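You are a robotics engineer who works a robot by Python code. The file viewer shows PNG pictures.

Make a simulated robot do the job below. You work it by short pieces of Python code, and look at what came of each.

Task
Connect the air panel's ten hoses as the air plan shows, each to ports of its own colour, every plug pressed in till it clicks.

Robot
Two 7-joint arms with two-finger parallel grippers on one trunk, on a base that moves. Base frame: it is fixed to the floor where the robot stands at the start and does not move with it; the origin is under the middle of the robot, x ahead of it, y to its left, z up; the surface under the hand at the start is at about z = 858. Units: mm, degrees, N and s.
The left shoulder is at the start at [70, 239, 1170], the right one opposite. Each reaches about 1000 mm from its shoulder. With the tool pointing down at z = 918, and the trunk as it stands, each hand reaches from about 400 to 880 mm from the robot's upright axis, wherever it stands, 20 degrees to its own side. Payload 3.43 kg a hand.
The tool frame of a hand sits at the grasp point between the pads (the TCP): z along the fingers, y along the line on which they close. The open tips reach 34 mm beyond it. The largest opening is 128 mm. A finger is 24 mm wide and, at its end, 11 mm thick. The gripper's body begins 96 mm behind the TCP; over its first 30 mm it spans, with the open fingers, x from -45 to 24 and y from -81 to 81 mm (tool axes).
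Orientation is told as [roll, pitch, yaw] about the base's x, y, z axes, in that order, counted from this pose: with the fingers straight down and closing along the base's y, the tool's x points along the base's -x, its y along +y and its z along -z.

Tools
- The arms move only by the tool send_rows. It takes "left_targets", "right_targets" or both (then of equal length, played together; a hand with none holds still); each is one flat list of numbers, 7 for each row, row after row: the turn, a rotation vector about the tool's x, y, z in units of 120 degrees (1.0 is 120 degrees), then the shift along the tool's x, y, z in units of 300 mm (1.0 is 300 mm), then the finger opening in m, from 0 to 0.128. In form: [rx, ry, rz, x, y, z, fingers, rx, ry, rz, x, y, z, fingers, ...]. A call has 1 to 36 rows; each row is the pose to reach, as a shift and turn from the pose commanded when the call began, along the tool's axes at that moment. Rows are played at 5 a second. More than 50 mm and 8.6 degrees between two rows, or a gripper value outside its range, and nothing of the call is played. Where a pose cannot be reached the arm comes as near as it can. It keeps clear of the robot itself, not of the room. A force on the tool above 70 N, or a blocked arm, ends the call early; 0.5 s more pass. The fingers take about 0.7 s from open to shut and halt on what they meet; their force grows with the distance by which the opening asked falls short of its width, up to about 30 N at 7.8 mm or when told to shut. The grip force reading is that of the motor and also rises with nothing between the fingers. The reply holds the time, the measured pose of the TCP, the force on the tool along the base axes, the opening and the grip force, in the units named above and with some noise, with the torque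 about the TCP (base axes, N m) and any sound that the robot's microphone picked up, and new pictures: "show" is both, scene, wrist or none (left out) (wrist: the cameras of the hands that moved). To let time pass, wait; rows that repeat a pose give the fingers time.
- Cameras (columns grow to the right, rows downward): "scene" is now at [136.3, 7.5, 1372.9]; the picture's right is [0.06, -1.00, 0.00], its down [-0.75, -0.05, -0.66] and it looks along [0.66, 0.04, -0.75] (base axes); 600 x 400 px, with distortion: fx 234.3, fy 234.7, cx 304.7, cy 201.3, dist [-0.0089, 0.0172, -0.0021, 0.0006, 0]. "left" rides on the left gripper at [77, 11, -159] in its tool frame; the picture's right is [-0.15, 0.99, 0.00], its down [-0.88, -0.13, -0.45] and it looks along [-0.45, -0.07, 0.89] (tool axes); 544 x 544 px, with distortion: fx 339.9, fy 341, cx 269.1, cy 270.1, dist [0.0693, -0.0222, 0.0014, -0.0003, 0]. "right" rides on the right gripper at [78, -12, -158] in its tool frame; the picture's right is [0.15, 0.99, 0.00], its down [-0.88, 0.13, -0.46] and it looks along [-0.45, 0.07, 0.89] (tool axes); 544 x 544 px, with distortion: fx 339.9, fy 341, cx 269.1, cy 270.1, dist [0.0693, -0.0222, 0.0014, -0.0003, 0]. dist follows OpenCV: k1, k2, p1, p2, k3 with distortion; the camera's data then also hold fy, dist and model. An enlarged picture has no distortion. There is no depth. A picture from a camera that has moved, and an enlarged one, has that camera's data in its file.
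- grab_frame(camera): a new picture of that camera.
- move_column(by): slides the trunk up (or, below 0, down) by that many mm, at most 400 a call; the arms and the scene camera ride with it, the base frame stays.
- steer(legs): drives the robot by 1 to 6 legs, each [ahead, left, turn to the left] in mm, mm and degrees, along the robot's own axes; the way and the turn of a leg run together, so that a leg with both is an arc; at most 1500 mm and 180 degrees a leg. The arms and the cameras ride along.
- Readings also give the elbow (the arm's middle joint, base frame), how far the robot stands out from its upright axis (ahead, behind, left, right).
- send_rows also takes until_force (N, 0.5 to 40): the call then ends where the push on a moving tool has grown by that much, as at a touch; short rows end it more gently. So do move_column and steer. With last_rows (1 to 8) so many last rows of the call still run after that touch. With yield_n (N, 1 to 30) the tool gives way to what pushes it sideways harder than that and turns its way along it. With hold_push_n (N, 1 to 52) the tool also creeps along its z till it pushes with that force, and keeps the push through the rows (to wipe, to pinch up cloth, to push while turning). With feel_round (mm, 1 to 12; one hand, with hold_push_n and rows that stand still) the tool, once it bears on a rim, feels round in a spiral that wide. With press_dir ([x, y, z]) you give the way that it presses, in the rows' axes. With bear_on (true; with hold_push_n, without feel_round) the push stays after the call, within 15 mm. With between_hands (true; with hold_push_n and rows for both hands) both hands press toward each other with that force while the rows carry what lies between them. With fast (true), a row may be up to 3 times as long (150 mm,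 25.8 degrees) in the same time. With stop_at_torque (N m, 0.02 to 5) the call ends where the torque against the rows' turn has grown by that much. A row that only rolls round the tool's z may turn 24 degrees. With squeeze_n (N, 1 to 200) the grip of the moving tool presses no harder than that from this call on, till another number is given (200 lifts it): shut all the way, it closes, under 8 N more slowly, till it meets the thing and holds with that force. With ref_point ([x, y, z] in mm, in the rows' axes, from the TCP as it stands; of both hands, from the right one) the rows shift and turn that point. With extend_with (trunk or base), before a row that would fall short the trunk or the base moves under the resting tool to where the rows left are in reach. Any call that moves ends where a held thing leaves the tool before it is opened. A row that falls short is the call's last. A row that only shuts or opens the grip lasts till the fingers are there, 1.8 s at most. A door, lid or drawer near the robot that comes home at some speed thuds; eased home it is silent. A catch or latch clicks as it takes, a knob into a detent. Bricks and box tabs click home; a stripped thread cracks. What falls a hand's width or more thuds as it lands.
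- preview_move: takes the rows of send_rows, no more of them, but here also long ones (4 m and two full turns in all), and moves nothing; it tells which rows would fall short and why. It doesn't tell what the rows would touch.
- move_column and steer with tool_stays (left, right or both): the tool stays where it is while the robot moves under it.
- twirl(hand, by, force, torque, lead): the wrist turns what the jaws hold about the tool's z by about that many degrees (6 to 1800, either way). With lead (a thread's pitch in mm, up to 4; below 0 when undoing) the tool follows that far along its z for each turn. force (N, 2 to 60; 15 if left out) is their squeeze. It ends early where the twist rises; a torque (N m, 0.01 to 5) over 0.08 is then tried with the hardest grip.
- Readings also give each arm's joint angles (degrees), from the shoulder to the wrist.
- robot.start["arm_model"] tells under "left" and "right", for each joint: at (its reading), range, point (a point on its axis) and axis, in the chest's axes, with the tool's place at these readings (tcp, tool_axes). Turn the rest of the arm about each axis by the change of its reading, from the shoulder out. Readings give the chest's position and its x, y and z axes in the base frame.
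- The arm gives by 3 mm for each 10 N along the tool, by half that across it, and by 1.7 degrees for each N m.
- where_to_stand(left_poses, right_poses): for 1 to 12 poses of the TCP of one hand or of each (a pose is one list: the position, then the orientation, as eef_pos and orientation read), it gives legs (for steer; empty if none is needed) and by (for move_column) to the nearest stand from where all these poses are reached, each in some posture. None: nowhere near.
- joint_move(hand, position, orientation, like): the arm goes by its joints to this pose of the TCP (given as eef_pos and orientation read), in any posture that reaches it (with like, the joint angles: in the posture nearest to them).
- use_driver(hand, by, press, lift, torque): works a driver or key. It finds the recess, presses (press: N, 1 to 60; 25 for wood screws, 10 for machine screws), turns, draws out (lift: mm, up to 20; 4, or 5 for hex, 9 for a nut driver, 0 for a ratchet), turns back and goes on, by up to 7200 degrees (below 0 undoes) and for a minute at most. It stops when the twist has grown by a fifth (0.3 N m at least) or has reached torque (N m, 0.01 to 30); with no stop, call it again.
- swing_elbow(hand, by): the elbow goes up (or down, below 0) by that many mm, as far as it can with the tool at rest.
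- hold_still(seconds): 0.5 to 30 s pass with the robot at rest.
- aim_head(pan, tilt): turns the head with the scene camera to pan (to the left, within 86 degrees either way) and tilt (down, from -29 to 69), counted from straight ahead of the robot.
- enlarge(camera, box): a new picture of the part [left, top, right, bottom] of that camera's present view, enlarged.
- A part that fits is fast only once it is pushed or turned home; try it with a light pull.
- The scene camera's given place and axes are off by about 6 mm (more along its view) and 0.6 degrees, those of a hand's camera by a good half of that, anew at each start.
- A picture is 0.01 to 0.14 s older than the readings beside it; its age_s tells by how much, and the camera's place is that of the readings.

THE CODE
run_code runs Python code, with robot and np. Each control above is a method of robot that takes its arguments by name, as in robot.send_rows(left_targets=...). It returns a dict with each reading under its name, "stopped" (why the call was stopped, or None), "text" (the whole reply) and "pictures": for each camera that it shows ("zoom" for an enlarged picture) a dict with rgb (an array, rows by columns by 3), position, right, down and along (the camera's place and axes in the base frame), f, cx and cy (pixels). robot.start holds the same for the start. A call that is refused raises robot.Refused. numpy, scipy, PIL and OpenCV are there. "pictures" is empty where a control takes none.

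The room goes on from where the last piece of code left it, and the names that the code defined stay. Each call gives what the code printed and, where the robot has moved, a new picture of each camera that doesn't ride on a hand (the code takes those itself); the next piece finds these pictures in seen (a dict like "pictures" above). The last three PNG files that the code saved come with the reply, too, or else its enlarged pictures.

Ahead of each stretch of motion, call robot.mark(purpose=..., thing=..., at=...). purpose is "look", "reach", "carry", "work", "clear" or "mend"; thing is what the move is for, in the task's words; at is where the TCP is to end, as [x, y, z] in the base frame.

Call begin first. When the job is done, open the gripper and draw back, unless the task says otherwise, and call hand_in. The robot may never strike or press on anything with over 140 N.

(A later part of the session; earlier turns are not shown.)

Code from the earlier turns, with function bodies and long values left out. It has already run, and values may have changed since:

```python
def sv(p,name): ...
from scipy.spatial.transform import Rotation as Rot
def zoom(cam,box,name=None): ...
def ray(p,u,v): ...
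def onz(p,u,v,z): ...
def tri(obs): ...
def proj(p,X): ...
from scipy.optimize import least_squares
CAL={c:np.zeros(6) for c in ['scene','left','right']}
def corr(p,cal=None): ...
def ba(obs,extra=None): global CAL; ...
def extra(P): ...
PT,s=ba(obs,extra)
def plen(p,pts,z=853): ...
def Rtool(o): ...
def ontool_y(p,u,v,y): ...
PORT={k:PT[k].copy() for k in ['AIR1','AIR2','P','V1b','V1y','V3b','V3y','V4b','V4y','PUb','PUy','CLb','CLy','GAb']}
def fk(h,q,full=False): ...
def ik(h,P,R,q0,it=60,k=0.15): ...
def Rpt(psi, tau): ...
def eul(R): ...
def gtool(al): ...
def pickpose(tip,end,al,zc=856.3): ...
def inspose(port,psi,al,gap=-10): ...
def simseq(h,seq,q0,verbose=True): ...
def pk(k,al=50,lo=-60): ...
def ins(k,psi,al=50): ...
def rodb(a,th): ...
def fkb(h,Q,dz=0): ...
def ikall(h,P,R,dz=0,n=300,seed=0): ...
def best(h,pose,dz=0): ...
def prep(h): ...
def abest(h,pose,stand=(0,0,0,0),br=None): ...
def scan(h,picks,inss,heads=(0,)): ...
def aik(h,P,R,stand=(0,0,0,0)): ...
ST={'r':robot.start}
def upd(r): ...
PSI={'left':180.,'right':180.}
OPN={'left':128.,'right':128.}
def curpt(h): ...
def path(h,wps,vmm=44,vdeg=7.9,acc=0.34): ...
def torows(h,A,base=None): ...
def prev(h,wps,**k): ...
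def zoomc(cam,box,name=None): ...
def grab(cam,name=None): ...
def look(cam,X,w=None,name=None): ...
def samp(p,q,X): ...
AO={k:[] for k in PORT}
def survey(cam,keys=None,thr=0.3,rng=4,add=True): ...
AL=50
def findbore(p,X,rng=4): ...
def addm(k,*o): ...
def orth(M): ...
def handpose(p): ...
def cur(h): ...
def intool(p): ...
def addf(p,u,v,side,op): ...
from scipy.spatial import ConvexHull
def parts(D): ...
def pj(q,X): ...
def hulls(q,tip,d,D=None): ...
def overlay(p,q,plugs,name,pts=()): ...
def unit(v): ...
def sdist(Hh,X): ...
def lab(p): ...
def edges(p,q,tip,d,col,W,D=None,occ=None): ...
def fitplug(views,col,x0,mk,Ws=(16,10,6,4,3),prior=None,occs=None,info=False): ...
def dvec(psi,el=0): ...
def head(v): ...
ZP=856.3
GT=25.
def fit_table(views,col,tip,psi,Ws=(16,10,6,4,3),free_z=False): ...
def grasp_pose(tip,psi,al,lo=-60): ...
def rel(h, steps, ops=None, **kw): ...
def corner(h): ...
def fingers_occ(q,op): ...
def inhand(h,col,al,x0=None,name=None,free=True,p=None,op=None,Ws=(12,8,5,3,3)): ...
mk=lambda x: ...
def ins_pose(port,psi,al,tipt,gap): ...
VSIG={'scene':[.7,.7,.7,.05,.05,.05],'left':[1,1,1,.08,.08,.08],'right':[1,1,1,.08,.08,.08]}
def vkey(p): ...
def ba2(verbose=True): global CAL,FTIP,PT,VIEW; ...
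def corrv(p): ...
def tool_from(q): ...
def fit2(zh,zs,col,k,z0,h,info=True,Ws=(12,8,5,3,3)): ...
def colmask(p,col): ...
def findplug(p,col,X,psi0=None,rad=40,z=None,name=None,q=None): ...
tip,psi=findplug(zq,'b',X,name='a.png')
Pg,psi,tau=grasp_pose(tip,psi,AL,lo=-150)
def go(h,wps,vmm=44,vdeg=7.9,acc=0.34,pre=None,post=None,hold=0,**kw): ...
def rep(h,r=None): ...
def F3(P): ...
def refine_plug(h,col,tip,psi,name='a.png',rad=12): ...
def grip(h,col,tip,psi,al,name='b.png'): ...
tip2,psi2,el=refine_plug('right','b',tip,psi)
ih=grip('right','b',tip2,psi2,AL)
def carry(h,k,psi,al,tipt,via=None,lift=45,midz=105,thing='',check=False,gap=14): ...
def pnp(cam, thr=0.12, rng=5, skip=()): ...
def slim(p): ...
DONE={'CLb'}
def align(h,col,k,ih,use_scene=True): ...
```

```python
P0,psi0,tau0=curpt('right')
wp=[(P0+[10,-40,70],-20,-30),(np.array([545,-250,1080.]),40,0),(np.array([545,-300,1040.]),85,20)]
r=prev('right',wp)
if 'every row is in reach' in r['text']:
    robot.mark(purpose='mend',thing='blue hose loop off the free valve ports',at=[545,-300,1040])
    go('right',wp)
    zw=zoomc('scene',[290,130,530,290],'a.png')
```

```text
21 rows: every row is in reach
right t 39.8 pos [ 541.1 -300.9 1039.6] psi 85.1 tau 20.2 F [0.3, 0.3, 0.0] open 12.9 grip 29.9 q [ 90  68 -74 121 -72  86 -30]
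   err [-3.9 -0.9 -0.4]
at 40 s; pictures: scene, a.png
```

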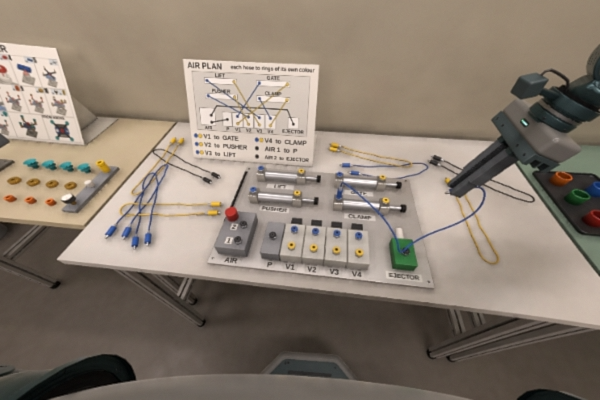

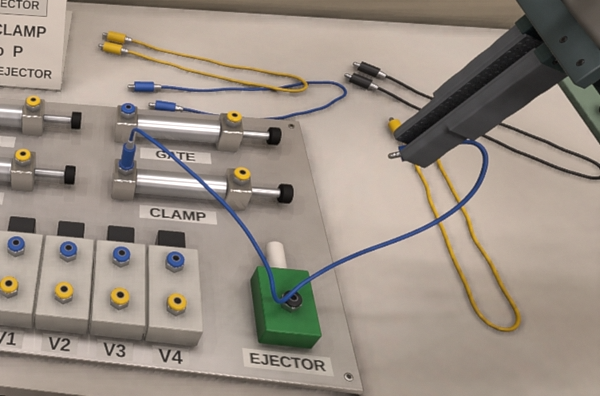

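```python
Pi=ins_pose(PORT['V4b'],80,AL,ih[0],14)
wp=[(np.array([525,-190,1010.]),84,8),(Pi[0]+[3,-18,28],81,-25),Pi]
r=prev('right',wp)
if 'every row is in reach' in r['text']:
    robot.mark(purpose='carry',thing='blue hose plug to V4 blue port',at=F3(Pi[0]))
    go('right',wp)
    ih2=inhand('right','b',AL)
    off=align('right','b','V4b',ih)
    zw=zoomc('scene',[290,130,530,290],'c.png')
```

```text
11 rows: every row is in reach
right t 43.3 pos [496.9 -74.7 955.8] psi 80.0 tau -40.0 F [0.2, 0.5, -0.6] open 12.9 grip 29.8 q [ 109    2 -116  109  -66   99   17]
   err [ 2.6  2.7 -2.6]
  fit n [[21, 13, 16]] inl 0.78
  in hand: along -0.45 side 0.14 up -0.05 yaw 0.40 pitch 0.49 tip [ 8.34  0.14 48.98]
  pnp right 8 ['V3b', 'V3y', 'V4b', 'V4y', 'CLy', 'GAy', 'V2b', 'V2y'] [-0.04  2.22  1.6  -0.01  0.04 -0.08] worst 2.2
  pnp scene 16  [ 0.   -0.02  0.12 -0.01 -0.    0.01] worst 0.5
  fit n [[20, 13, 15], [0, 25, 4]] inl 0.88
  offset: model [ 2.86  0.27 12.85] [1.29 0.18]  fit [ 2.68  1.37 13.26] [ 0.55 -0.19]
at 43 s; pictures: scene, a.png, b.png, c.png
```

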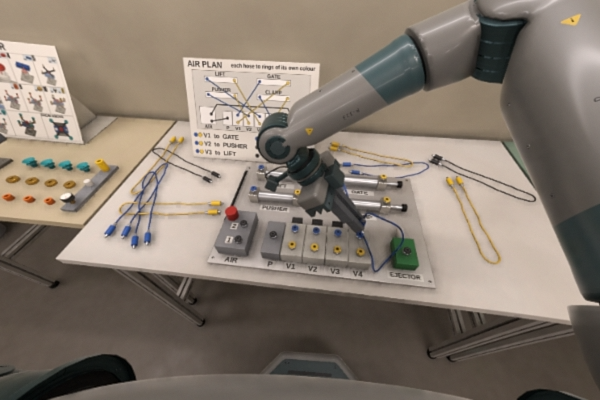

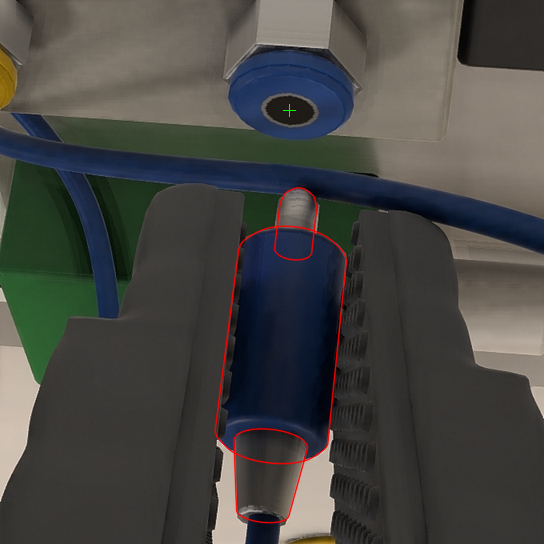

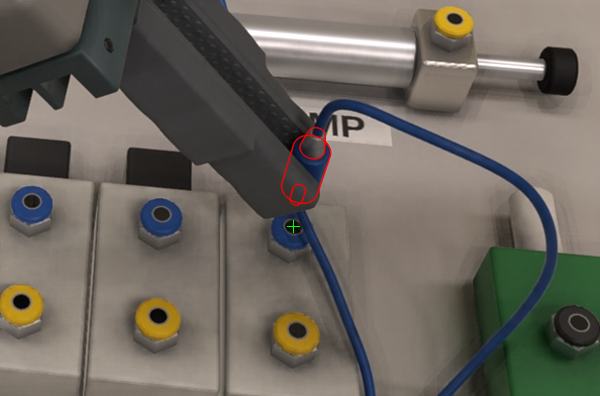

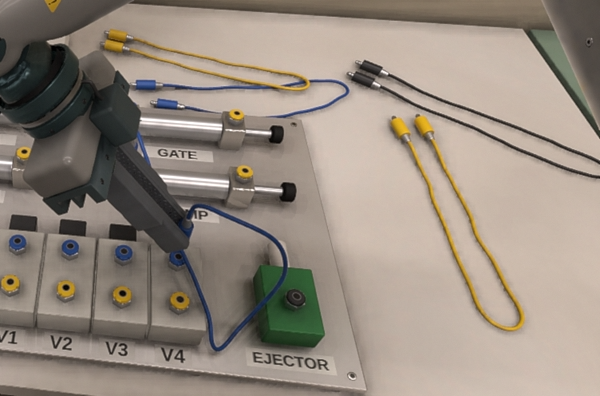

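```python
k='V4b'
zh=look('right',PORT[k]+[0,0,22],110); zs=look('scene',PORT[k]+[0,0,18],None)
def curve3(qa,pa,qb,pb):
    pb=np.array(pb,float); t=np.linspace(0,len(pb)-1,200); B=np.c_[np.interp(t,range(len(pb)),pb[:,0]),np.interp(t,range(len(pb)),pb[:,1])]
    out=[]
    for a in pa:
        rs=[tri([(qa,*a),(qb,*b)]) for b in B]; i=np.argmin([r[1][0] for r in rs]); out.append((rs[i][0],rs[i][1][0]))
    return out
for X,e in curve3(corrv(zh),[(10,146),(100,162),(200,172),(300,180),(400,198),(500,222)],corrv(zs),[(270,140),(301,210),(322,255),(350,325),(369,392)]): print(X-PORT[k],round(e,1))
zz=zoomc('right',[100,60,440,400],'a.png')
```

```text
[-43.5 -19.2  -5.2] 0.0
[-28.1 -13.5   0.7] 0.1
[-12.5  -7.7   5.3] 0.0
[ 2.3 -1.1 10.1] 0.0
[16.1  5.5 16.5] 0.1
[27.8  9.7 20.8] 1.2
at 43 s; pictures: a.png
```

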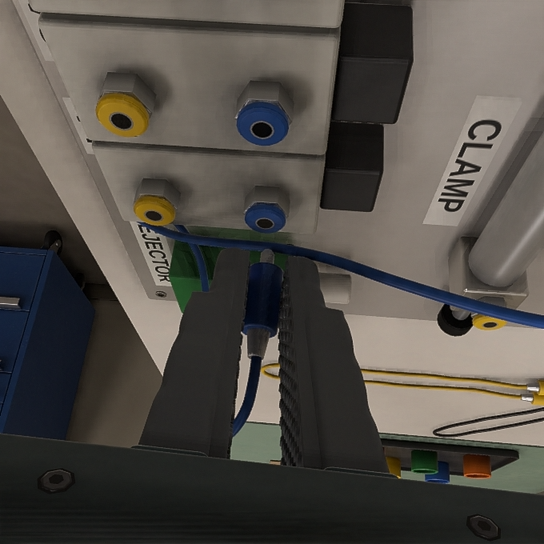

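```python
o0=np.array([2.7,1.2,13.2]); P0,psi0,tau0=curpt('right')
W=[(3,14,17),(3,22,11),(3,20,3.5),(3,0,2.5),(6,-40,2.5),(3,-20,3),(0,0,4)]
robot.mark(purpose='mend',thing='blue hose brushed off V4 blue port',at=F3(P0-o0+[0,0,4]))
go('right',[(P0-o0+np.array(w),psi0,tau0) for w in W],vmm=12,acc=.5)
off=align('right','b','V4b',ih)
zw=zoomc('scene',[320,190,440,270],'c.png')
```

```text
right t 46.4 pos [493.2 -76.6 949. ] psi 80.2 tau -40.3 F [-0.8, -1.3, 0.4] open 12.9 grip 29.8 q [ 108    2 -116  110  -67   99   18]
   err [-1.  -0.7  2.3]
  pnp right 7 ['V3b', 'V3y', 'V4b', 'V4y', 'GAy', 'V2b', 'V2y'] [ 0.21  0.93  1.57 -0.01 -0.06  0.03] worst 1.6
  pnp scene 16  [ 0.02  0.07  0.15 -0.01 -0.    0.01] worst 0.5
  fit n [[8, 13, 16], [0, 27, 4]] inl 0.97
  offset: model [-1.31 -1.23  4.92] [ 0.75 -0.03]  fit [-1.42  0.17  5.41] [0.13 0.03]
at 46 s; pictures: scene, a.png, b.png, c.png
```

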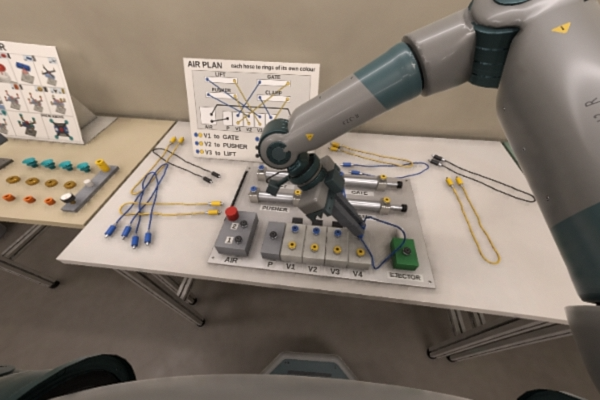

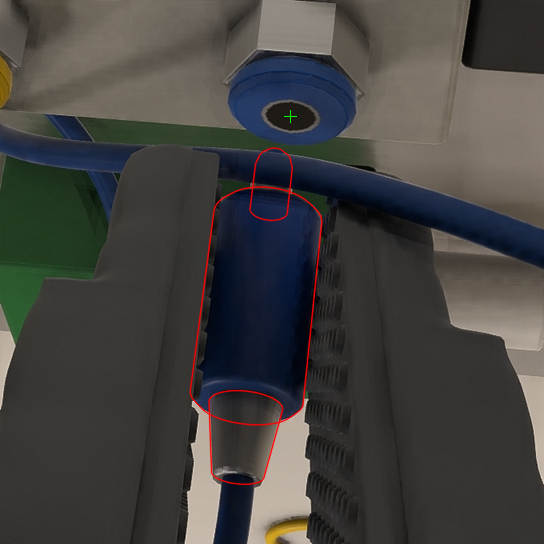

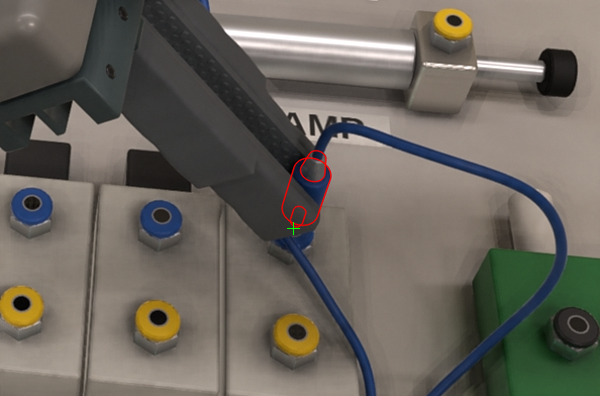

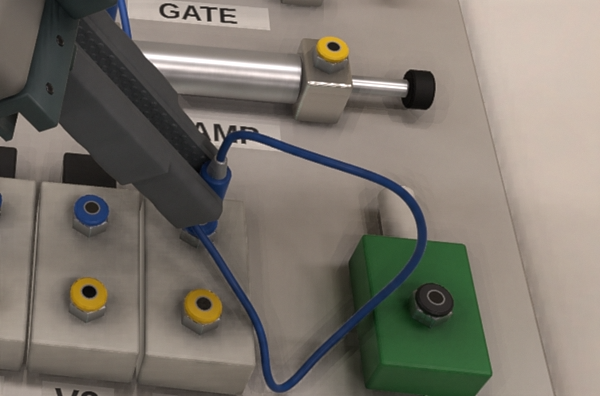

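```python
def tp(k,psi,off,tipt,al=50):
    P,psi,tau=ins_pose(PORT[k],psi,al,tipt,0); return (P+np.array(off,float),psi,tau)
wp=[tp('V4b',83,(0,0,35),ih[0]),tp('V4b',108,(-45,-15,75),ih[0]),tp('V4b',123,(-15,0,45),ih[0]),tp('V4b',125,(0,0,22),ih[0])]
r=prev('right',wp)
if 'every row is in reach' in r['text']:
    robot.mark(purpose='mend',thing='blue hose loop off V4 blue port',at=F3(wp[-1][0]))
    go('right',wp,vmm=30)
    grab('right','a.png')
    zw=zoomc('scene',[320,190,440,270],'c.png')
```

```text
9 rows: every row is in reach
right t 49.1 pos [476.5 -84.  965.4] psi 124.7 tau -40.0 F [-0.3, 0.4, -0.8] open 12.9 grip 30.0 q [ 114    0 -115  132  -86   96    1]
   err [ 1.  -2.2 -1. ]
at 49 s; pictures: scene, a.png, c.png
```

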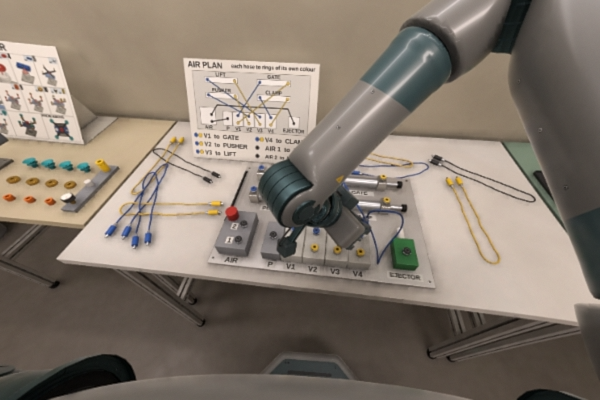

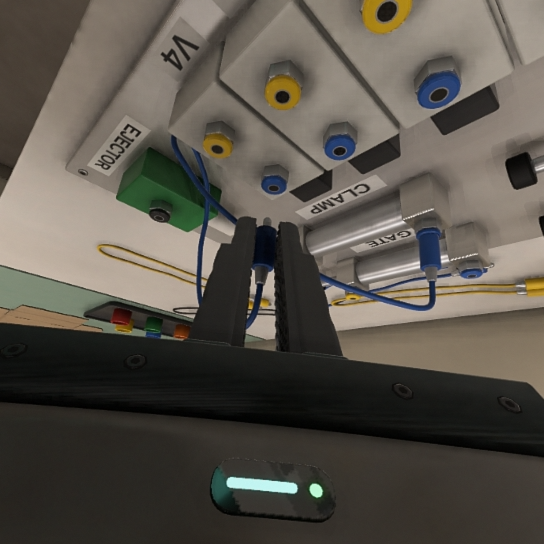

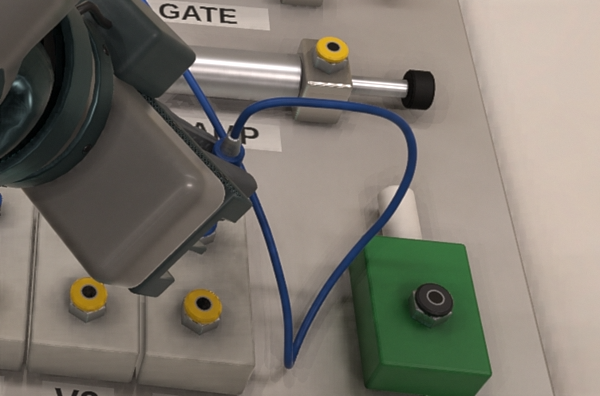

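```python
BIAS={'right':1.2,'left':1.2}
def align(h,col,k,ih,use_scene=True):
    pnp(h)
    if use_scene: pnp('scene')
    zh=look(h,PORT[k]+[0,0,22],110); zs=look('scene',PORT[k]+[0,0,18],None)
    qh,qs=corrv(zh),corrv(zs); Pt,Rt=tool_from(qh); t0=Pt+Rt@ih[0]; d0=Rt@ih[1]; t0=t0+BIAS[h]*unit(qh['position']-t0)
    mk=lambda x:(x[:3],unit(np.array([np.radians(x[3]),np.radians(x[4]),-1])))
    x0=np.r_[t0,np.degrees(d0[:2])]
    occ=fingers_occ(corr(intool(zh)),ST['r'][h+'_opening']); occs=[]
    for s in (-1,1):
        X=np.array([[a,s*y,z] for a in (-12,12) for y in (6.5,17.5) for z in (-50,34.3)])@Rt.T+Pt; U=pj(qs,X)
        if (Rt[:,1]*s)@(qs['position']-Pt)>0: occs.append(U[ConvexHull(U).vertices])
    V=[(zh,qh),(zs,qs)] if use_scene else [(zh,qh)]
    x=fitplug(V,col,x0,mk,Ws=(8,5,3,3),occs=[occ,occs],info=True,prior=lambda x:np.r_[(x[:3]-t0)*.7,(x[3:]-x0[3:])*.5])
    overlay(zh,qh,[mk(x)],'a.png',[PORT[k]]); overlay(zs,qs,[mk(x)],'b.png',[PORT[k]])
    with np.printoptions(precision=2): print('  offset: model',t0-PORT[k],x0[3:],' fit',x[:3]-PORT[k],x[3:],'along view %.2f'%((x[:3]-t0)@unit(qh['position']-t0)))
    return x[:3]-PORT[k],x[3:],t0-PORT[k]
off=align('right','b','V4b',ih,use_scene=False)
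```

```text
pnp right 9 ['V3b', 'V3y', 'V4b', 'V4y', 'GAb', 'GAy', 'V2b', 'V2y', 'EJ'] [-1.35  0.28  0.57 -0.01  0.1   0.04] worst 1.3
  fit n [[21, 9, 0]] inl 0.83
  offset: model [ 0.03 -2.52 21.73] [0.76 1.  ]  fit [-0.37 -2.49 21.5 ] [-0.5   1.75] along view 0.10
at 49 s; pictures: a.png, b.png
```

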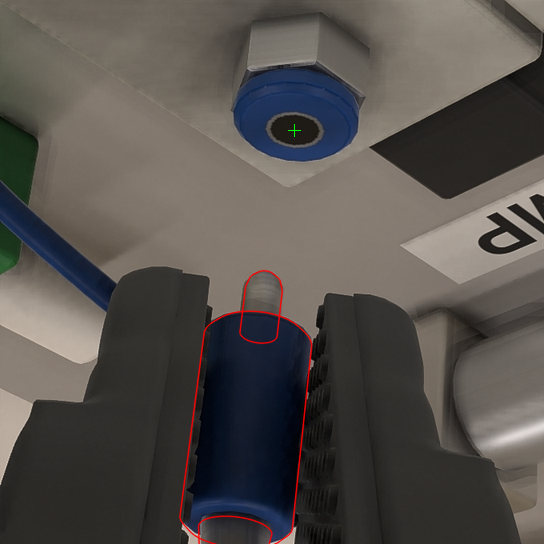

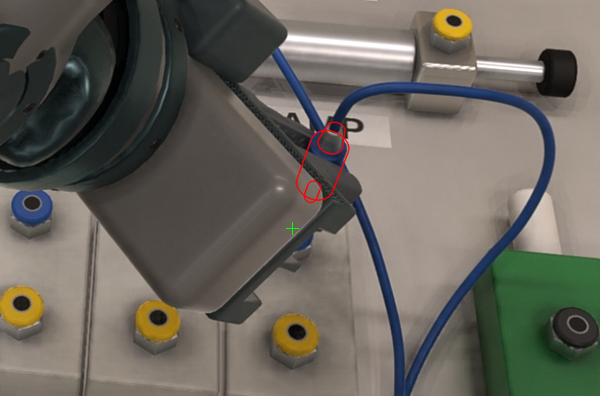

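```python
def insert(h,k,off,thing,pull=True):
    P0,psi,_=curpt(h); dh=dvec(psi); o=np.r_[-off[:2],0]; gap=off[2]
    robot.mark(purpose='work',thing=thing,at=F3(P0+o-[0,0,gap+9]))
    n=max(2,int(np.ceil((gap-3)/4.5))); zs_=np.linspace(0,gap-3,n+1)[1:]
    steps=[o*min(1,(i+1)/max(1,n-1))+[0,0,-z] for i,z in enumerate(zs_)]+[o+[0,0,-gap-z] for z in np.arange(-1,6.1,1.75)]
    r=rel(h,steps,until_force=8)
    if r['stopped'] or r[h+'_force'][2]>7.5: print('NOT IN'); return False
    r=rel(h,[np.array([0,0,-z])-dh*min(z*.1,.8) for z in np.arange(1.5,12.1,1.5)],until_force=19)
    if 'snap' not in r['text'] and 'click' not in r['text']: print('NO CLICK'); return False
    Fz=r[h+'_force'][2]; up=Fz*.45+4.5; z0=cur(h)[0][2]
    r=rel(h,[np.array([0,0,up*s])+dh*.8*s for s in (.35,.7,1,1)])
    print('  pull',r[h+'_force'][2],'rise %.1f'%(cur(h)[0][2]-z0))
    DONE.add(k); look(h,PORT[k]+[0,0,14],130,'c.png'); return True
insert('right','V4b',off[0],'blue hose plug into V4 blue port')
```

```text
right t 51.5 pos [476.9 -79.  939.6] psi 124.6 tau -40.4 F [0.0, -2.0, 3.9] open 12.9 grip 30.2 q [ 112   -2 -117  131  -89   95    3]
right t 53.5 pos [473.9 -79.5 932.4] psi 124.4 tau -41.3 F [-1.6, -5.9, 21.9] open 12.9 grip 29.5 q [ 110   -3 -118  130  -89   96    3]
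   ['heard: snap']
right t 54.8 pos [476.5 -81.1 939.9] psi 124.6 tau -40.1 F [1.5, -4.6, -3.3] open 12.9 grip 29.9 q [ 111   -2 -117  131  -89   95    3]
  pull -3.3 rise 7.5
at 55 s; pictures: scene, c.png
```

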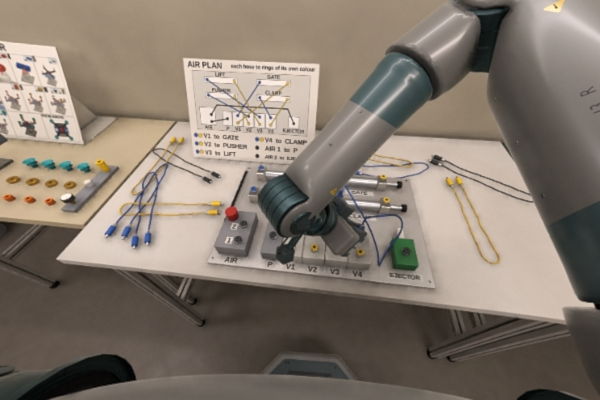

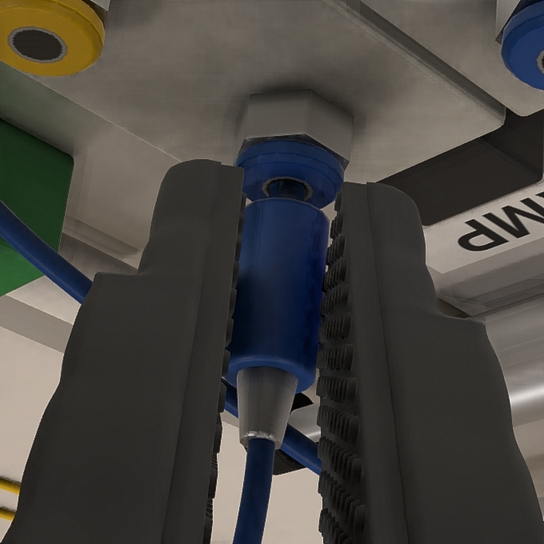

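```python
robot.mark(purpose='mend',thing='blue hose plug into V4 blue port',at=F3(cur('right')[0]-[0,0,5]))
r=rel('right',[np.array([0,-0.8*min(z/4,1),-z]) for z in np.arange(1.5,12.1,1.5)],until_force=22)
look('right',PORT['V4b']+[0,0,14],130,'a.png')
```

```text
right t 56.7 pos [476.5 -80.2 933.4] psi 124.7 tau -40.7 F [-1.4, -1.4, 9.9] open 12.9 grip 30.1 q [ 110   -3 -118  131  -90   96    3]
at 57 s; pictures: scene, a.png
```

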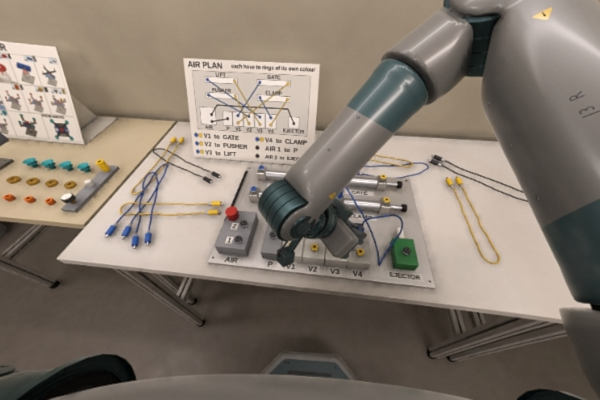

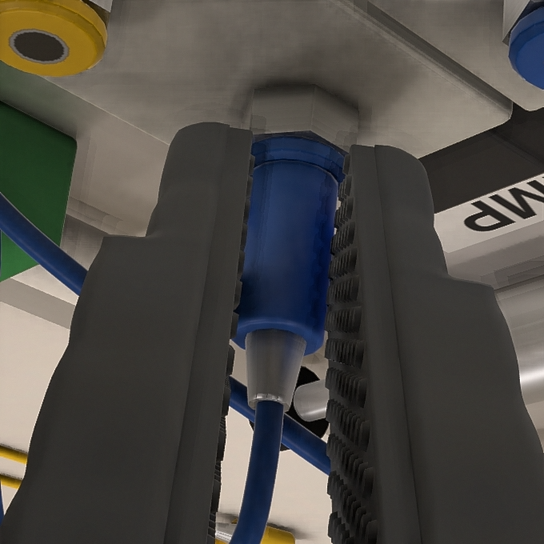

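```python
r=rel('right',[np.array([0,0,-z]) for z in (1,2,3,4)],until_force=15)
look('right',PORT['V4b']+[0,0,14],130,'a.png')
```

```text
right t 57.9 pos [475.9 -79.5 933.6] psi 124.5 tau -41.3 F [-0.8, -2.3, 25.0] open 12.9 grip 30.1 q [ 110   -3 -118  130  -90   96    4]
at 58 s; pictures: scene, a.png
```

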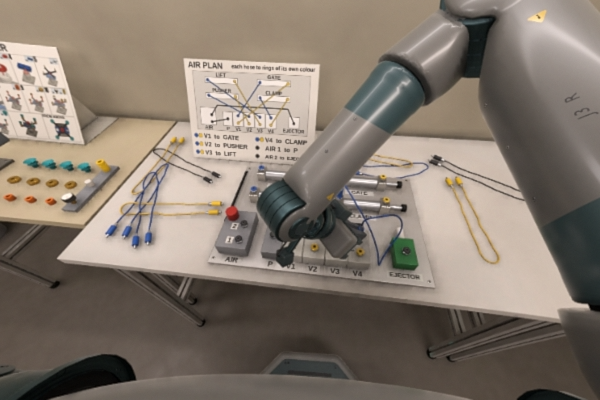

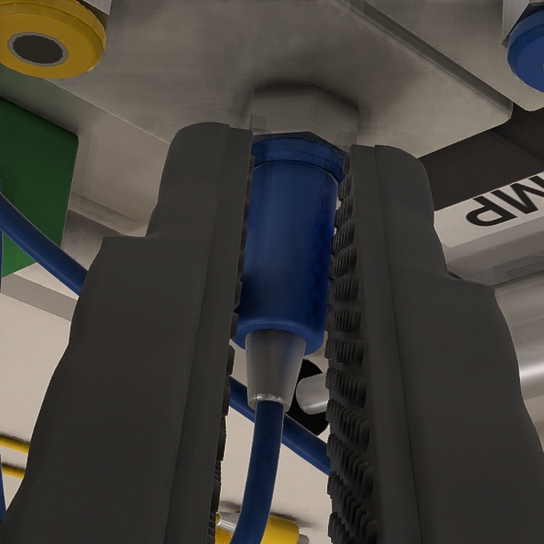

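```python
robot.mark(purpose='work',thing='light pull on blue hose plug in V4',at=F3(cur('right')[0]))
r=rel('right',[np.array([0,0,z]) for z in (4,8,11,12.3,12.3,12.3)])
look('right',PORT['V4b']+[0,0,14],130,'a.png')
```

```text
right t 59.1 pos [476.3 -79.9 933.8] psi 124.6 tau -39.6 F [-2.4, -2.0, -8.8] open 12.9 grip 30.3 q [ 111   -2 -118  131  -90   95    3]
at 59 s; pictures: scene, a.png
```

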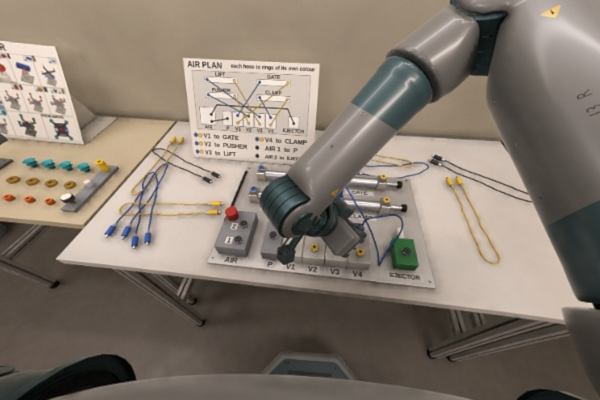

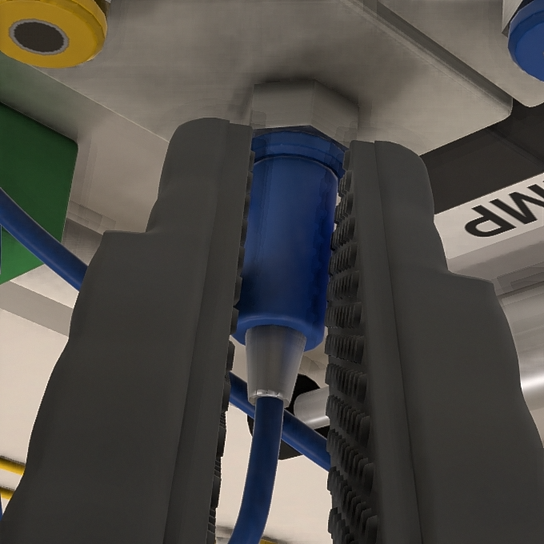

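```python
def insert(h,k,off,thing,pull=True):
    P0,psi,_=curpt(h); dh=dvec(psi); o=np.r_[-off[:2],0]; gap=off[2]
    robot.mark(purpose='work',thing=thing,at=F3(P0+o-[0,0,gap+9]))
    n=max(2,int(np.ceil((gap-3)/4.5))); zs_=np.linspace(0,gap-3,n+1)[1:]
    steps=[o*min(1,(i+1)/max(1,n-1))+[0,0,-z] for i,z in enumerate(zs_)]+[o+[0,0,-gap-z] for z in np.arange(-1,6.1,1.75)]
    r=rel(h,steps,until_force=8)
    if r['stopped'] or r[h+'_force'][2]>7.5: print('NOT IN'); look(h,PORT[k]+[0,0,14],130,'c.png'); return False
    r=rel(h,[np.array([0,0,-z])-dh*min(z*.05,.4) for z in np.arange(1.6,11.3,1.6)],until_force=20)
    if 'snap' not in r['text'] and 'click' not in r['text']: print('NO CLICK'); look(h,PORT[k]+[0,0,14],130,'c.png'); return False
    Fz=r[h+'_force'][2]; up=(Fz+4)/2.8
    r=rel(h,[np.array([0,0,up*s])+dh*.4*s for s in (.4,.8,1,1)])
    DONE.add(k); look(h,PORT[k]+[0,0,14],130,'c.png'); return True
def leave(h,k,Pg,psi,tau,via,thing,back=65,stand=50,check=False,op=26,op2=24):
    P0,psi0,tau0=curpt(h); R0=cur(h)[1]; OPN[h]=op
    wp=[(P0-R0[:,2]*back,psi0,tau0,op)]+via+[(Pg+[0,0,stand],psi,tau,op2)]
    r=prev(h,wp)
    if check or 'every row is in reach' not in r['text']: OPN[h]=0; return wp
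    robot.mark(purpose='reach',thing=thing,at=F3(Pg))
    go(h,wp,pre=op); return wp
tip,psi=PT['kD1tip'].copy(),54.; tip[2]=ZP
Pg,psi,tau=grasp_pose(tip,psi,AL)
wp=leave('right','V4b',Pg,psi,tau,[(np.array([560,-160,1085.]),105,-8),(np.array([740,-345,1020.]),68,35)],'black hose plug (AIR 2 to EJECTOR)')
tip2,psi2,el=refine_plug('right','k',tip,psi)
zw=zoomc('scene',[320,170,440,280],'b.png')
```

```text
19 rows: every row is in reach
right t 64.8 pos [ 808.9 -408.6  936.2] psi 54.3 tau 50.3 F [-0.1, -0.5, 1.5] open 24.3 grip 0.0 q [ 81  60 -88  72 -50  49 -61]
   err [ 1.4 -1.   4.9]
  fit n [[23, 69, 16]] inl 0.80
  plug tip [ 834.4 -372.3  856.3] psi 54.4 score 367
  fit n [[24, 69, 16]] inl 0.98
  refined [ 836.  -370.3  851.5   54.3    3.8] z prior 855.0
at 65 s; pictures: scene, a.png, b.png
```

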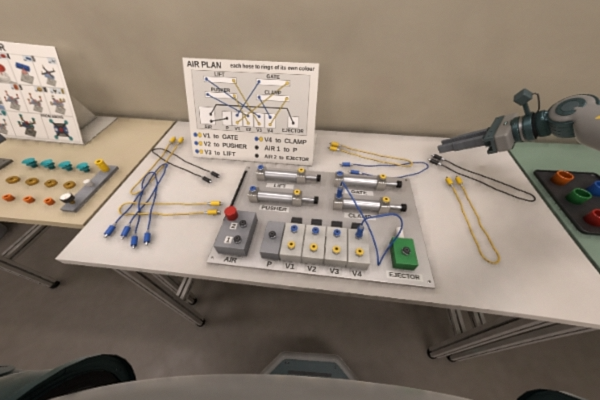

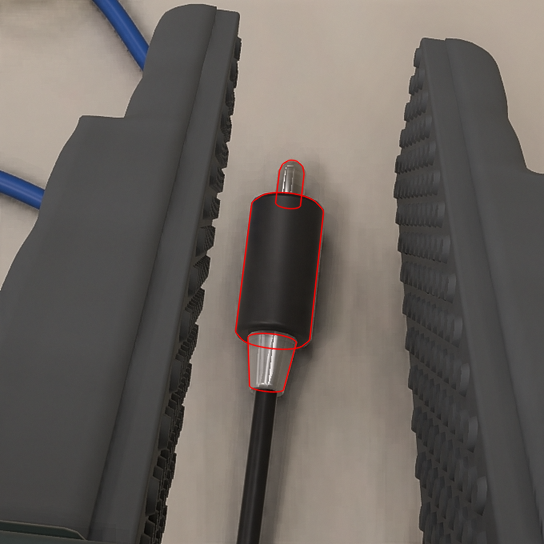

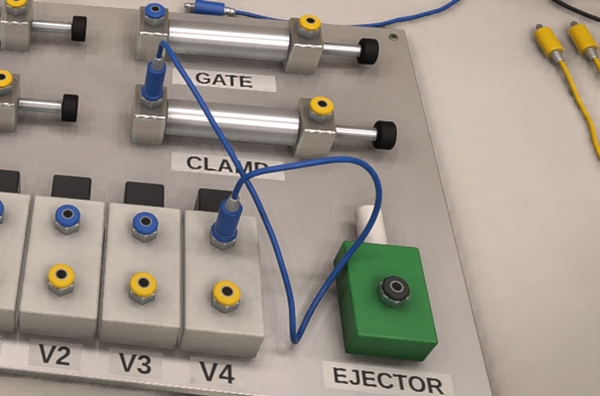

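```python
def refine_plug(h,col,tip,psi,name='a.png',rad=12):
    p=look(h,tip-22*dvec(psi),130); q=corr(p)
    tip,psi=findplug(p,col,tip-22.4*dvec(psi),psi,rad=rad)
    zp=ZP+0.5*(cur(h)[0][2]-ST['r'][h+'_eef_pos'][2])
    occ=fingers_occ(corr(intool(p)),ST['r'][h+'_opening'])
    x=fitplug([(p,q)],col,np.r_[tip[:2],psi],lambda x:(np.r_[x[:2],zp],dvec(x[2])),(4,3),occs=[occ])
    y=fitplug([(p,q)],col,np.r_[x[:2],zp,x[2],0],lambda x:(x[:3],dvec(x[3],x[4])),(4,3),occs=[occ])
    overlay(p,q,[(np.r_[x[:2],zp],dvec(x[2]))],name); print('  refined',x,'z %.1f'%zp,'free fit z %.1f el %.1f'%(y[2]-22*np.sin(np.radians(y[4])),y[4]))
    return np.r_[x[:2],zp],x[2],y[4]
tip2,psi2,el=refine_plug('right','k',tip,psi)
ih=grip('right','k',tip2,psi2,AL,name='c.png')
def good(h,ih): return 11.5<ST['r'][h+'_opening']<14 and abs(ih[2][0])<4 and abs(ih[2][2])<3 and abs(ih[2][4])<5
if good('right',ih):
    wp=carry('right','EJ',-60,AL,ih[0],midz=95,thing='black hose plug to EJECTOR port')
    off=align('right','k','EJ',ih)
```

```text
fit n [[23, 69, 16]] inl 0.81
  plug tip [ 834.4 -372.3  856.3] psi 54.4 score 365
  refined [ 834.8 -371.8   54.4] z 855.0 free fit z 849.6 el 4.1
right t 67.3 pos [ 809.6 -407.3  882.2] psi 54.2 tau 49.9 F [0.9, 0.0, 0.1] open 12.7 grip 29.9 q [ 75  58 -87  70 -49  47 -66]
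   err [ 0.  -0.3  2.5]
  fit n [[19, 10, 16]] inl 0.98
  in hand: along 0.44 side -0.40 up -0.03 yaw -0.81 pitch 3.36 tip [ 8.93 -0.4  49.65]
22 rows: every row is in reach
right t 72.5 pos [ 469.4 -229.   957.4] psi -59.9 tau -40.5 F [-0.6, 0.3, -0.4] open 12.7 grip 29.8 q [ 105   65 -114  122  -50   64  102]
   err [0.8 0.4 2.1]
  pnp right 3 ['V3b', 'V3y', 'EJ'] [ 0.04 -0.19  1.52  0.01  0.05 -0.01] worst 1.5
  pnp scene 18  [ 0.   -0.1   0.08 -0.01  0.    0.  ] worst 0.5
  fit n [[23, 12, 4], [0, 47, 4]] inl 0.85
  offset: model [ 0.13  0.72 16.14] [ 2.03 -2.19]  fit [ 0.57  0.09 16.42] [ 2.58 -3.04] along view 0.80
at 73 s; pictures: scene, c.png, a.png, b.png
```

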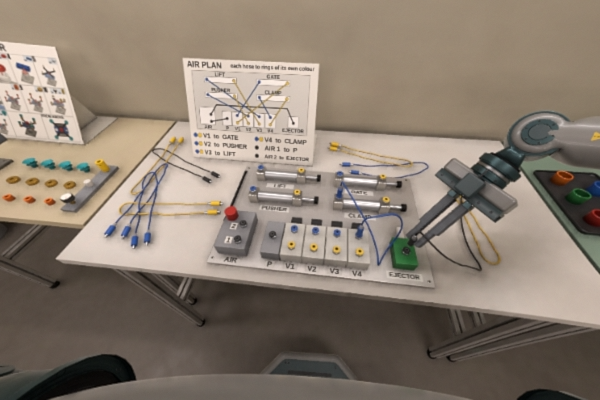

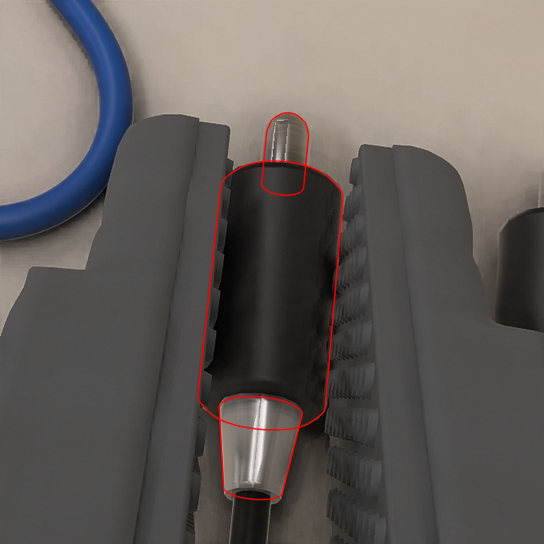

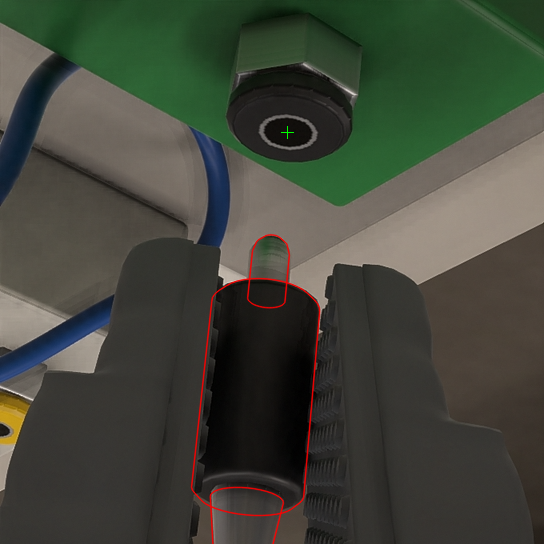

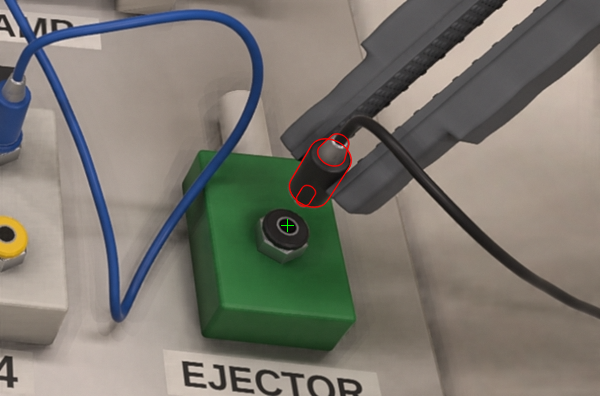

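```python
def insert(h,k,al_,thing,wt=1.):
    off,tilt=al_[0],al_[1]*wt
    P0,psi,_=curpt(h); R0=cur(h)[1]; dh=dvec(psi); o=np.r_[-off[:2],0]; gap=off[2]
    robot.mark(purpose='work',thing=thing,at=F3(P0+o-[0,0,gap+9]))
    d=unit(np.array([*np.radians(tilt),-1])); rv=np.cross(d,[0,0,-1.]) if np.linalg.norm(tilt)>1.2 else np.zeros(3)
    lev=R0@(gtool(AL)[0]+GT*gtool(AL)[1])
    n=max(3,int(np.ceil((gap-3)/4.5))); zs_=list(np.linspace(0,gap-3,n+1)[1:])+list(gap+np.arange(-1,6.1,1.75)); rows=[]
    for i,z in enumerate(zs_):
        s=min(1,(i+1)/(n-1)); Rr_=Rot.from_rotvec(rv*s); sh=o*s+[0,0,-z]+lev-Rr_.apply(lev)
        rows+=[*(np.degrees(R0.T@rv*s)/120),*(R0.T@sh/300),0.]
    r=upd(robot.send_rows(**{h+'_targets':[float(x) for x in rows]},until_force=8)); rep(h,r)
    if r['stopped'] or r[h+'_force'][2]>7.5: print('NOT IN'); look(h,PORT[k]+[0,0,14],130,'c.png'); return False
    return press(h,k)
def press(h,k,depth=11.3):
    dh=dvec(curpt(h)[1])
    r=rel(h,[np.array([0,0,-z])-dh*min(z*.05,.4) for z in np.arange(1.6,depth,1.6)],until_force=20)
    if 'snap' not in r['text'] and 'click' not in r['text']: print('NO CLICK'); look(h,PORT[k]+[0,0,14],130,'c.png'); return False
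    Fz=r[h+'_force'][2]; up=(Fz+4)/2.8
    r=rel(h,[np.array([0,0,up*s])+dh*.4*s for s in (.4,.8,1,1)])
    DONE.add(k); look(h,PORT[k]+[0,0,14],130,'c.png'); return True
insert('right','EJ',off,'black hose plug into EJECTOR port',wt=.8)
zw=zoomc('scene',[390,130,540,280],'b.png')
```

```text
right t 74.8 pos [ 468.6 -230.9  935.8] psi -59.8 tau -43.7 F [0.6, -2.0, 4.8] open 12.7 grip 30.1 q [ 101   65 -114  120  -48   63   97]
right t 76.7 pos [ 468.6 -230.7  928.5] psi -59.7 tau -44.0 F [-0.2, -1.6, 14.9] open 12.7 grip 29.8 q [ 100   65 -114  119  -48   63   96]
   ['heard: snap']
right t 77.7 pos [ 469.5 -230.2  928.5] psi -59.7 tau -43.4 F [-0.5, 0.9, 0.2] open 12.7 grip 29.4 q [ 102   64 -116  120  -48   62   96]
at 78 s; pictures: scene, c.png, b.png
```

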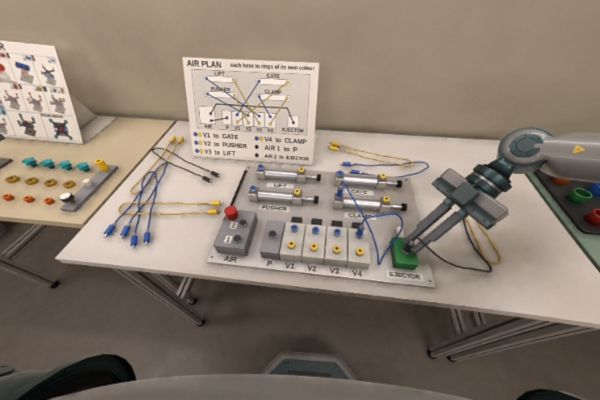

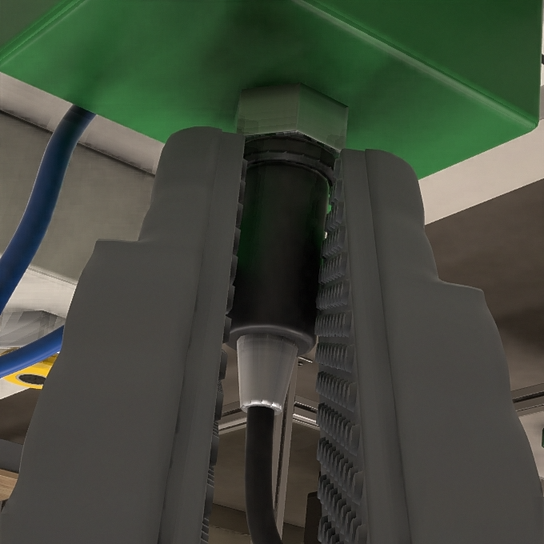

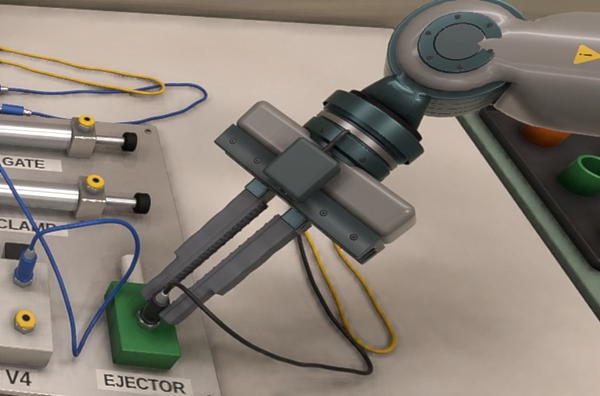

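```python
def press(h,k,depth=11.3):
    dh=dvec(curpt(h)[1])
    r=rel(h,[np.array([0,0,-z])-dh*min(z*.05,.4) for z in np.arange(1.6,depth,1.6)],until_force=20)
    if 'snap' not in r['text'] and 'click' not in r['text']: print('NO CLICK'); look(h,PORT[k]+[0,0,14],130,'c.png'); return False
    Fz=r[h+'_force'][2]; up=0.5*(Fz+5)/2.8+4.9
    r=rel(h,[np.array([0,0,up*s])+dh*.4*s for s in (.4,.8,1,1)])
    DONE.add(k); look(h,PORT[k]+[0,0,14],130,'c.png'); return True
Pg=np.array([670,-410,881.])
wp=leave('right','EJ',Pg,10,45,[(np.array([580,-340,1040.]),-30,0)],'other plug of the black hose (AIR 2 to EJECTOR)',stand=130)
pA=grab('right','a.png')
```

```text
19 rows: every row is in reach
right t 82.6 pos [ 668.3 -410.8 1012. ] psi 9.7 tau 44.9 F [-0.4, 0.1, 0.3] open 24.8 grip 0.1 q [ 112   78 -114  124 -119   51   48]
   err [-1.7 -0.8  1. ]
at 83 s; pictures: scene, a.png
```

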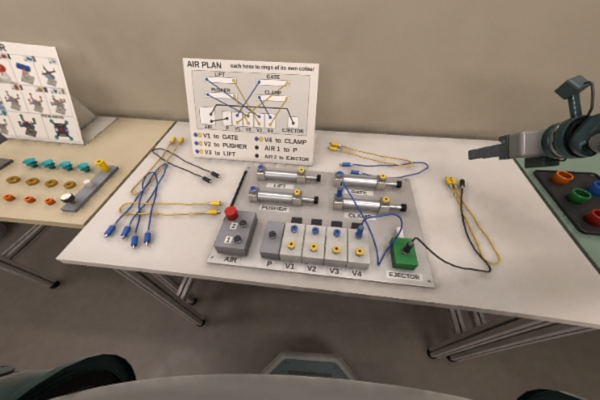

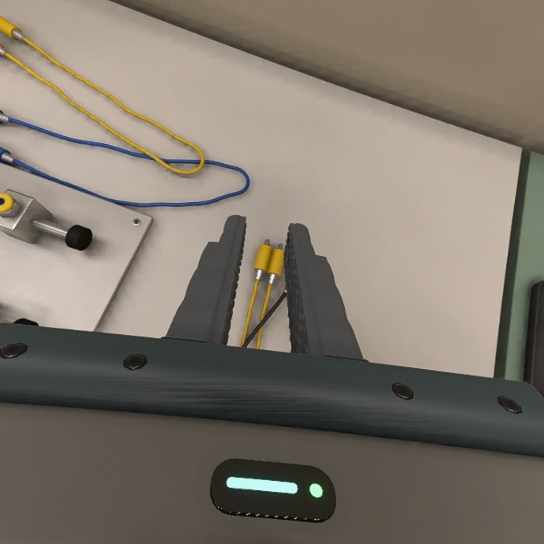

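```python
zq=zoomc('scene',[410,160,510,226],'a.png')
X=onz(corr(seen['scene']|{'cam':'scene'}),462,184,ZP); print(X)
tip,psi=findplug(zq,'k',X,name='b.png')
zw=zoomc('scene',[385,165,535,285],'c.png')
```

```text
[ 718.6 -445.4  856.3]
  fit n [[9, 66, 6]] inl 0.99
  plug tip [ 742.  -453.4  856.3] psi 340.4 score 354
at 83 s; pictures: a.png, b.png, c.png
```

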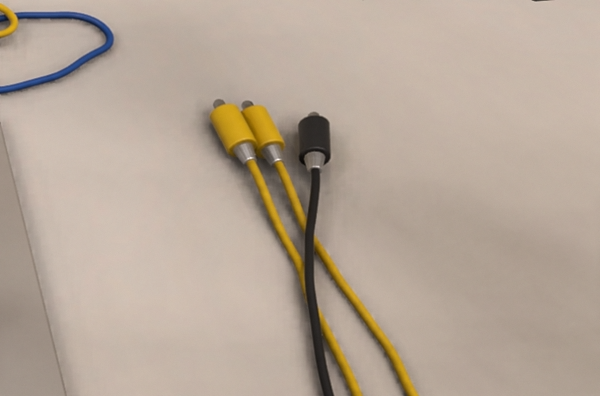

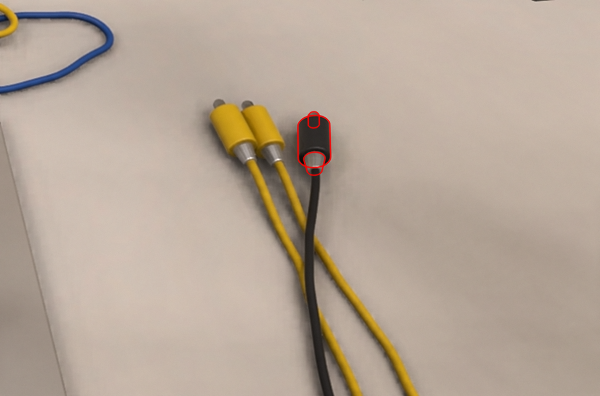

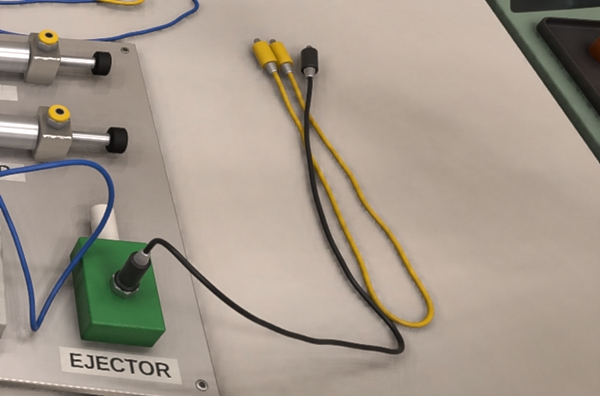

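```python
q=corr(zq); res=[]
for a,b in [((218,100),(251,160)),((247,101),(279,162))]:
    A_,B_=onz(q,*a,ZP),onz(q,*b,ZP); ps_=head(A_-B_)
    x=fitplug([(zq,q)],'y',np.r_[(B_+45*dvec(ps_))[:2],ps_],lambda x:(np.r_[x[:2],ZP],dvec(x[2])),(4,3,3),info=True); res.append((np.r_[x[:2],ZP],dvec(x[2]))); print(x)
overlay(zq,q,res+[(tip,dvec(psi))],'a.png')
G=tip-GT*dvec(psi); n=dvec(psi+90)
for s in (0,9,20,30,36,45,60):
    X=res[1][0]-s*res[1][1]-G; print(s,'along %.1f lateral %.1f'%(X@dvec(psi),X@n))
```

```text
fit n [[14, 61, 8]] inl 1.00
[ 749.3 -406.3    2.2]
  fit n [[14, 50, 8]] inl 0.96
[ 749.1 -420.7    1.3]
0 along 20.7 lateral 33.2
9 along 12.3 lateral 30.0
20 along 2.0 lateral 26.1
30 along -7.4 lateral 22.5
36 along -13.0 lateral 20.4
45 along -21.4 lateral 17.2
60 along -35.4 lateral 11.8
at 83 s; pictures: a.png
```

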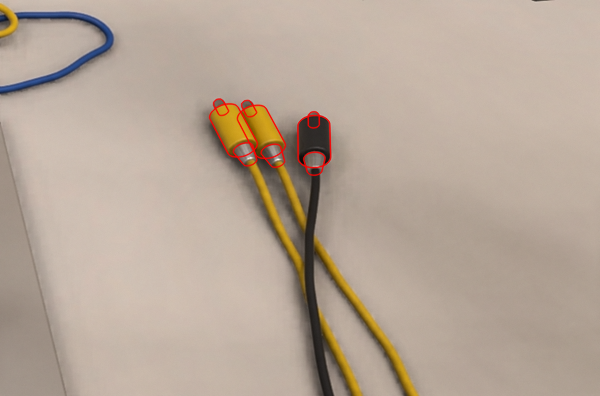

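```python
Pg,psi,tau=grasp_pose(tip,psi,AL,lo=-150); n=dvec(psi+90)
wp=[(Pg-6*n+[0,0,40],psi,tau,24)]
r=prev('right',wp)
if 'every row is in reach' in r['text']:
    robot.mark(purpose='reach',thing='other plug of the black hose (AIR 2 to EJECTOR)',at=F3(Pg-12*n))
    go('right',wp)
    tip2,psi2,el=refine_plug('right','k',tip,psi)
```

```text
6 rows: every row is in reach
right t 84.4 pos [ 701.9 -442.8  921.2] psi -19.5 tau 50.1 F [1.1, -0.8, -0.3] open 24.8 grip 0.1 q [  96   68 -114  122 -152   67   94]
   err [ 2.7  1.8 -0.2]
  fit n [[20, 72, 16]] inl 0.76
  plug tip [ 742.6 -453.4  856.3] psi -19.4 score 344
  refined [ 742.8 -453.5  -19.5] z 855.8 free fit z 849.7 el 4.0
at 84 s; pictures: scene, a.png
```

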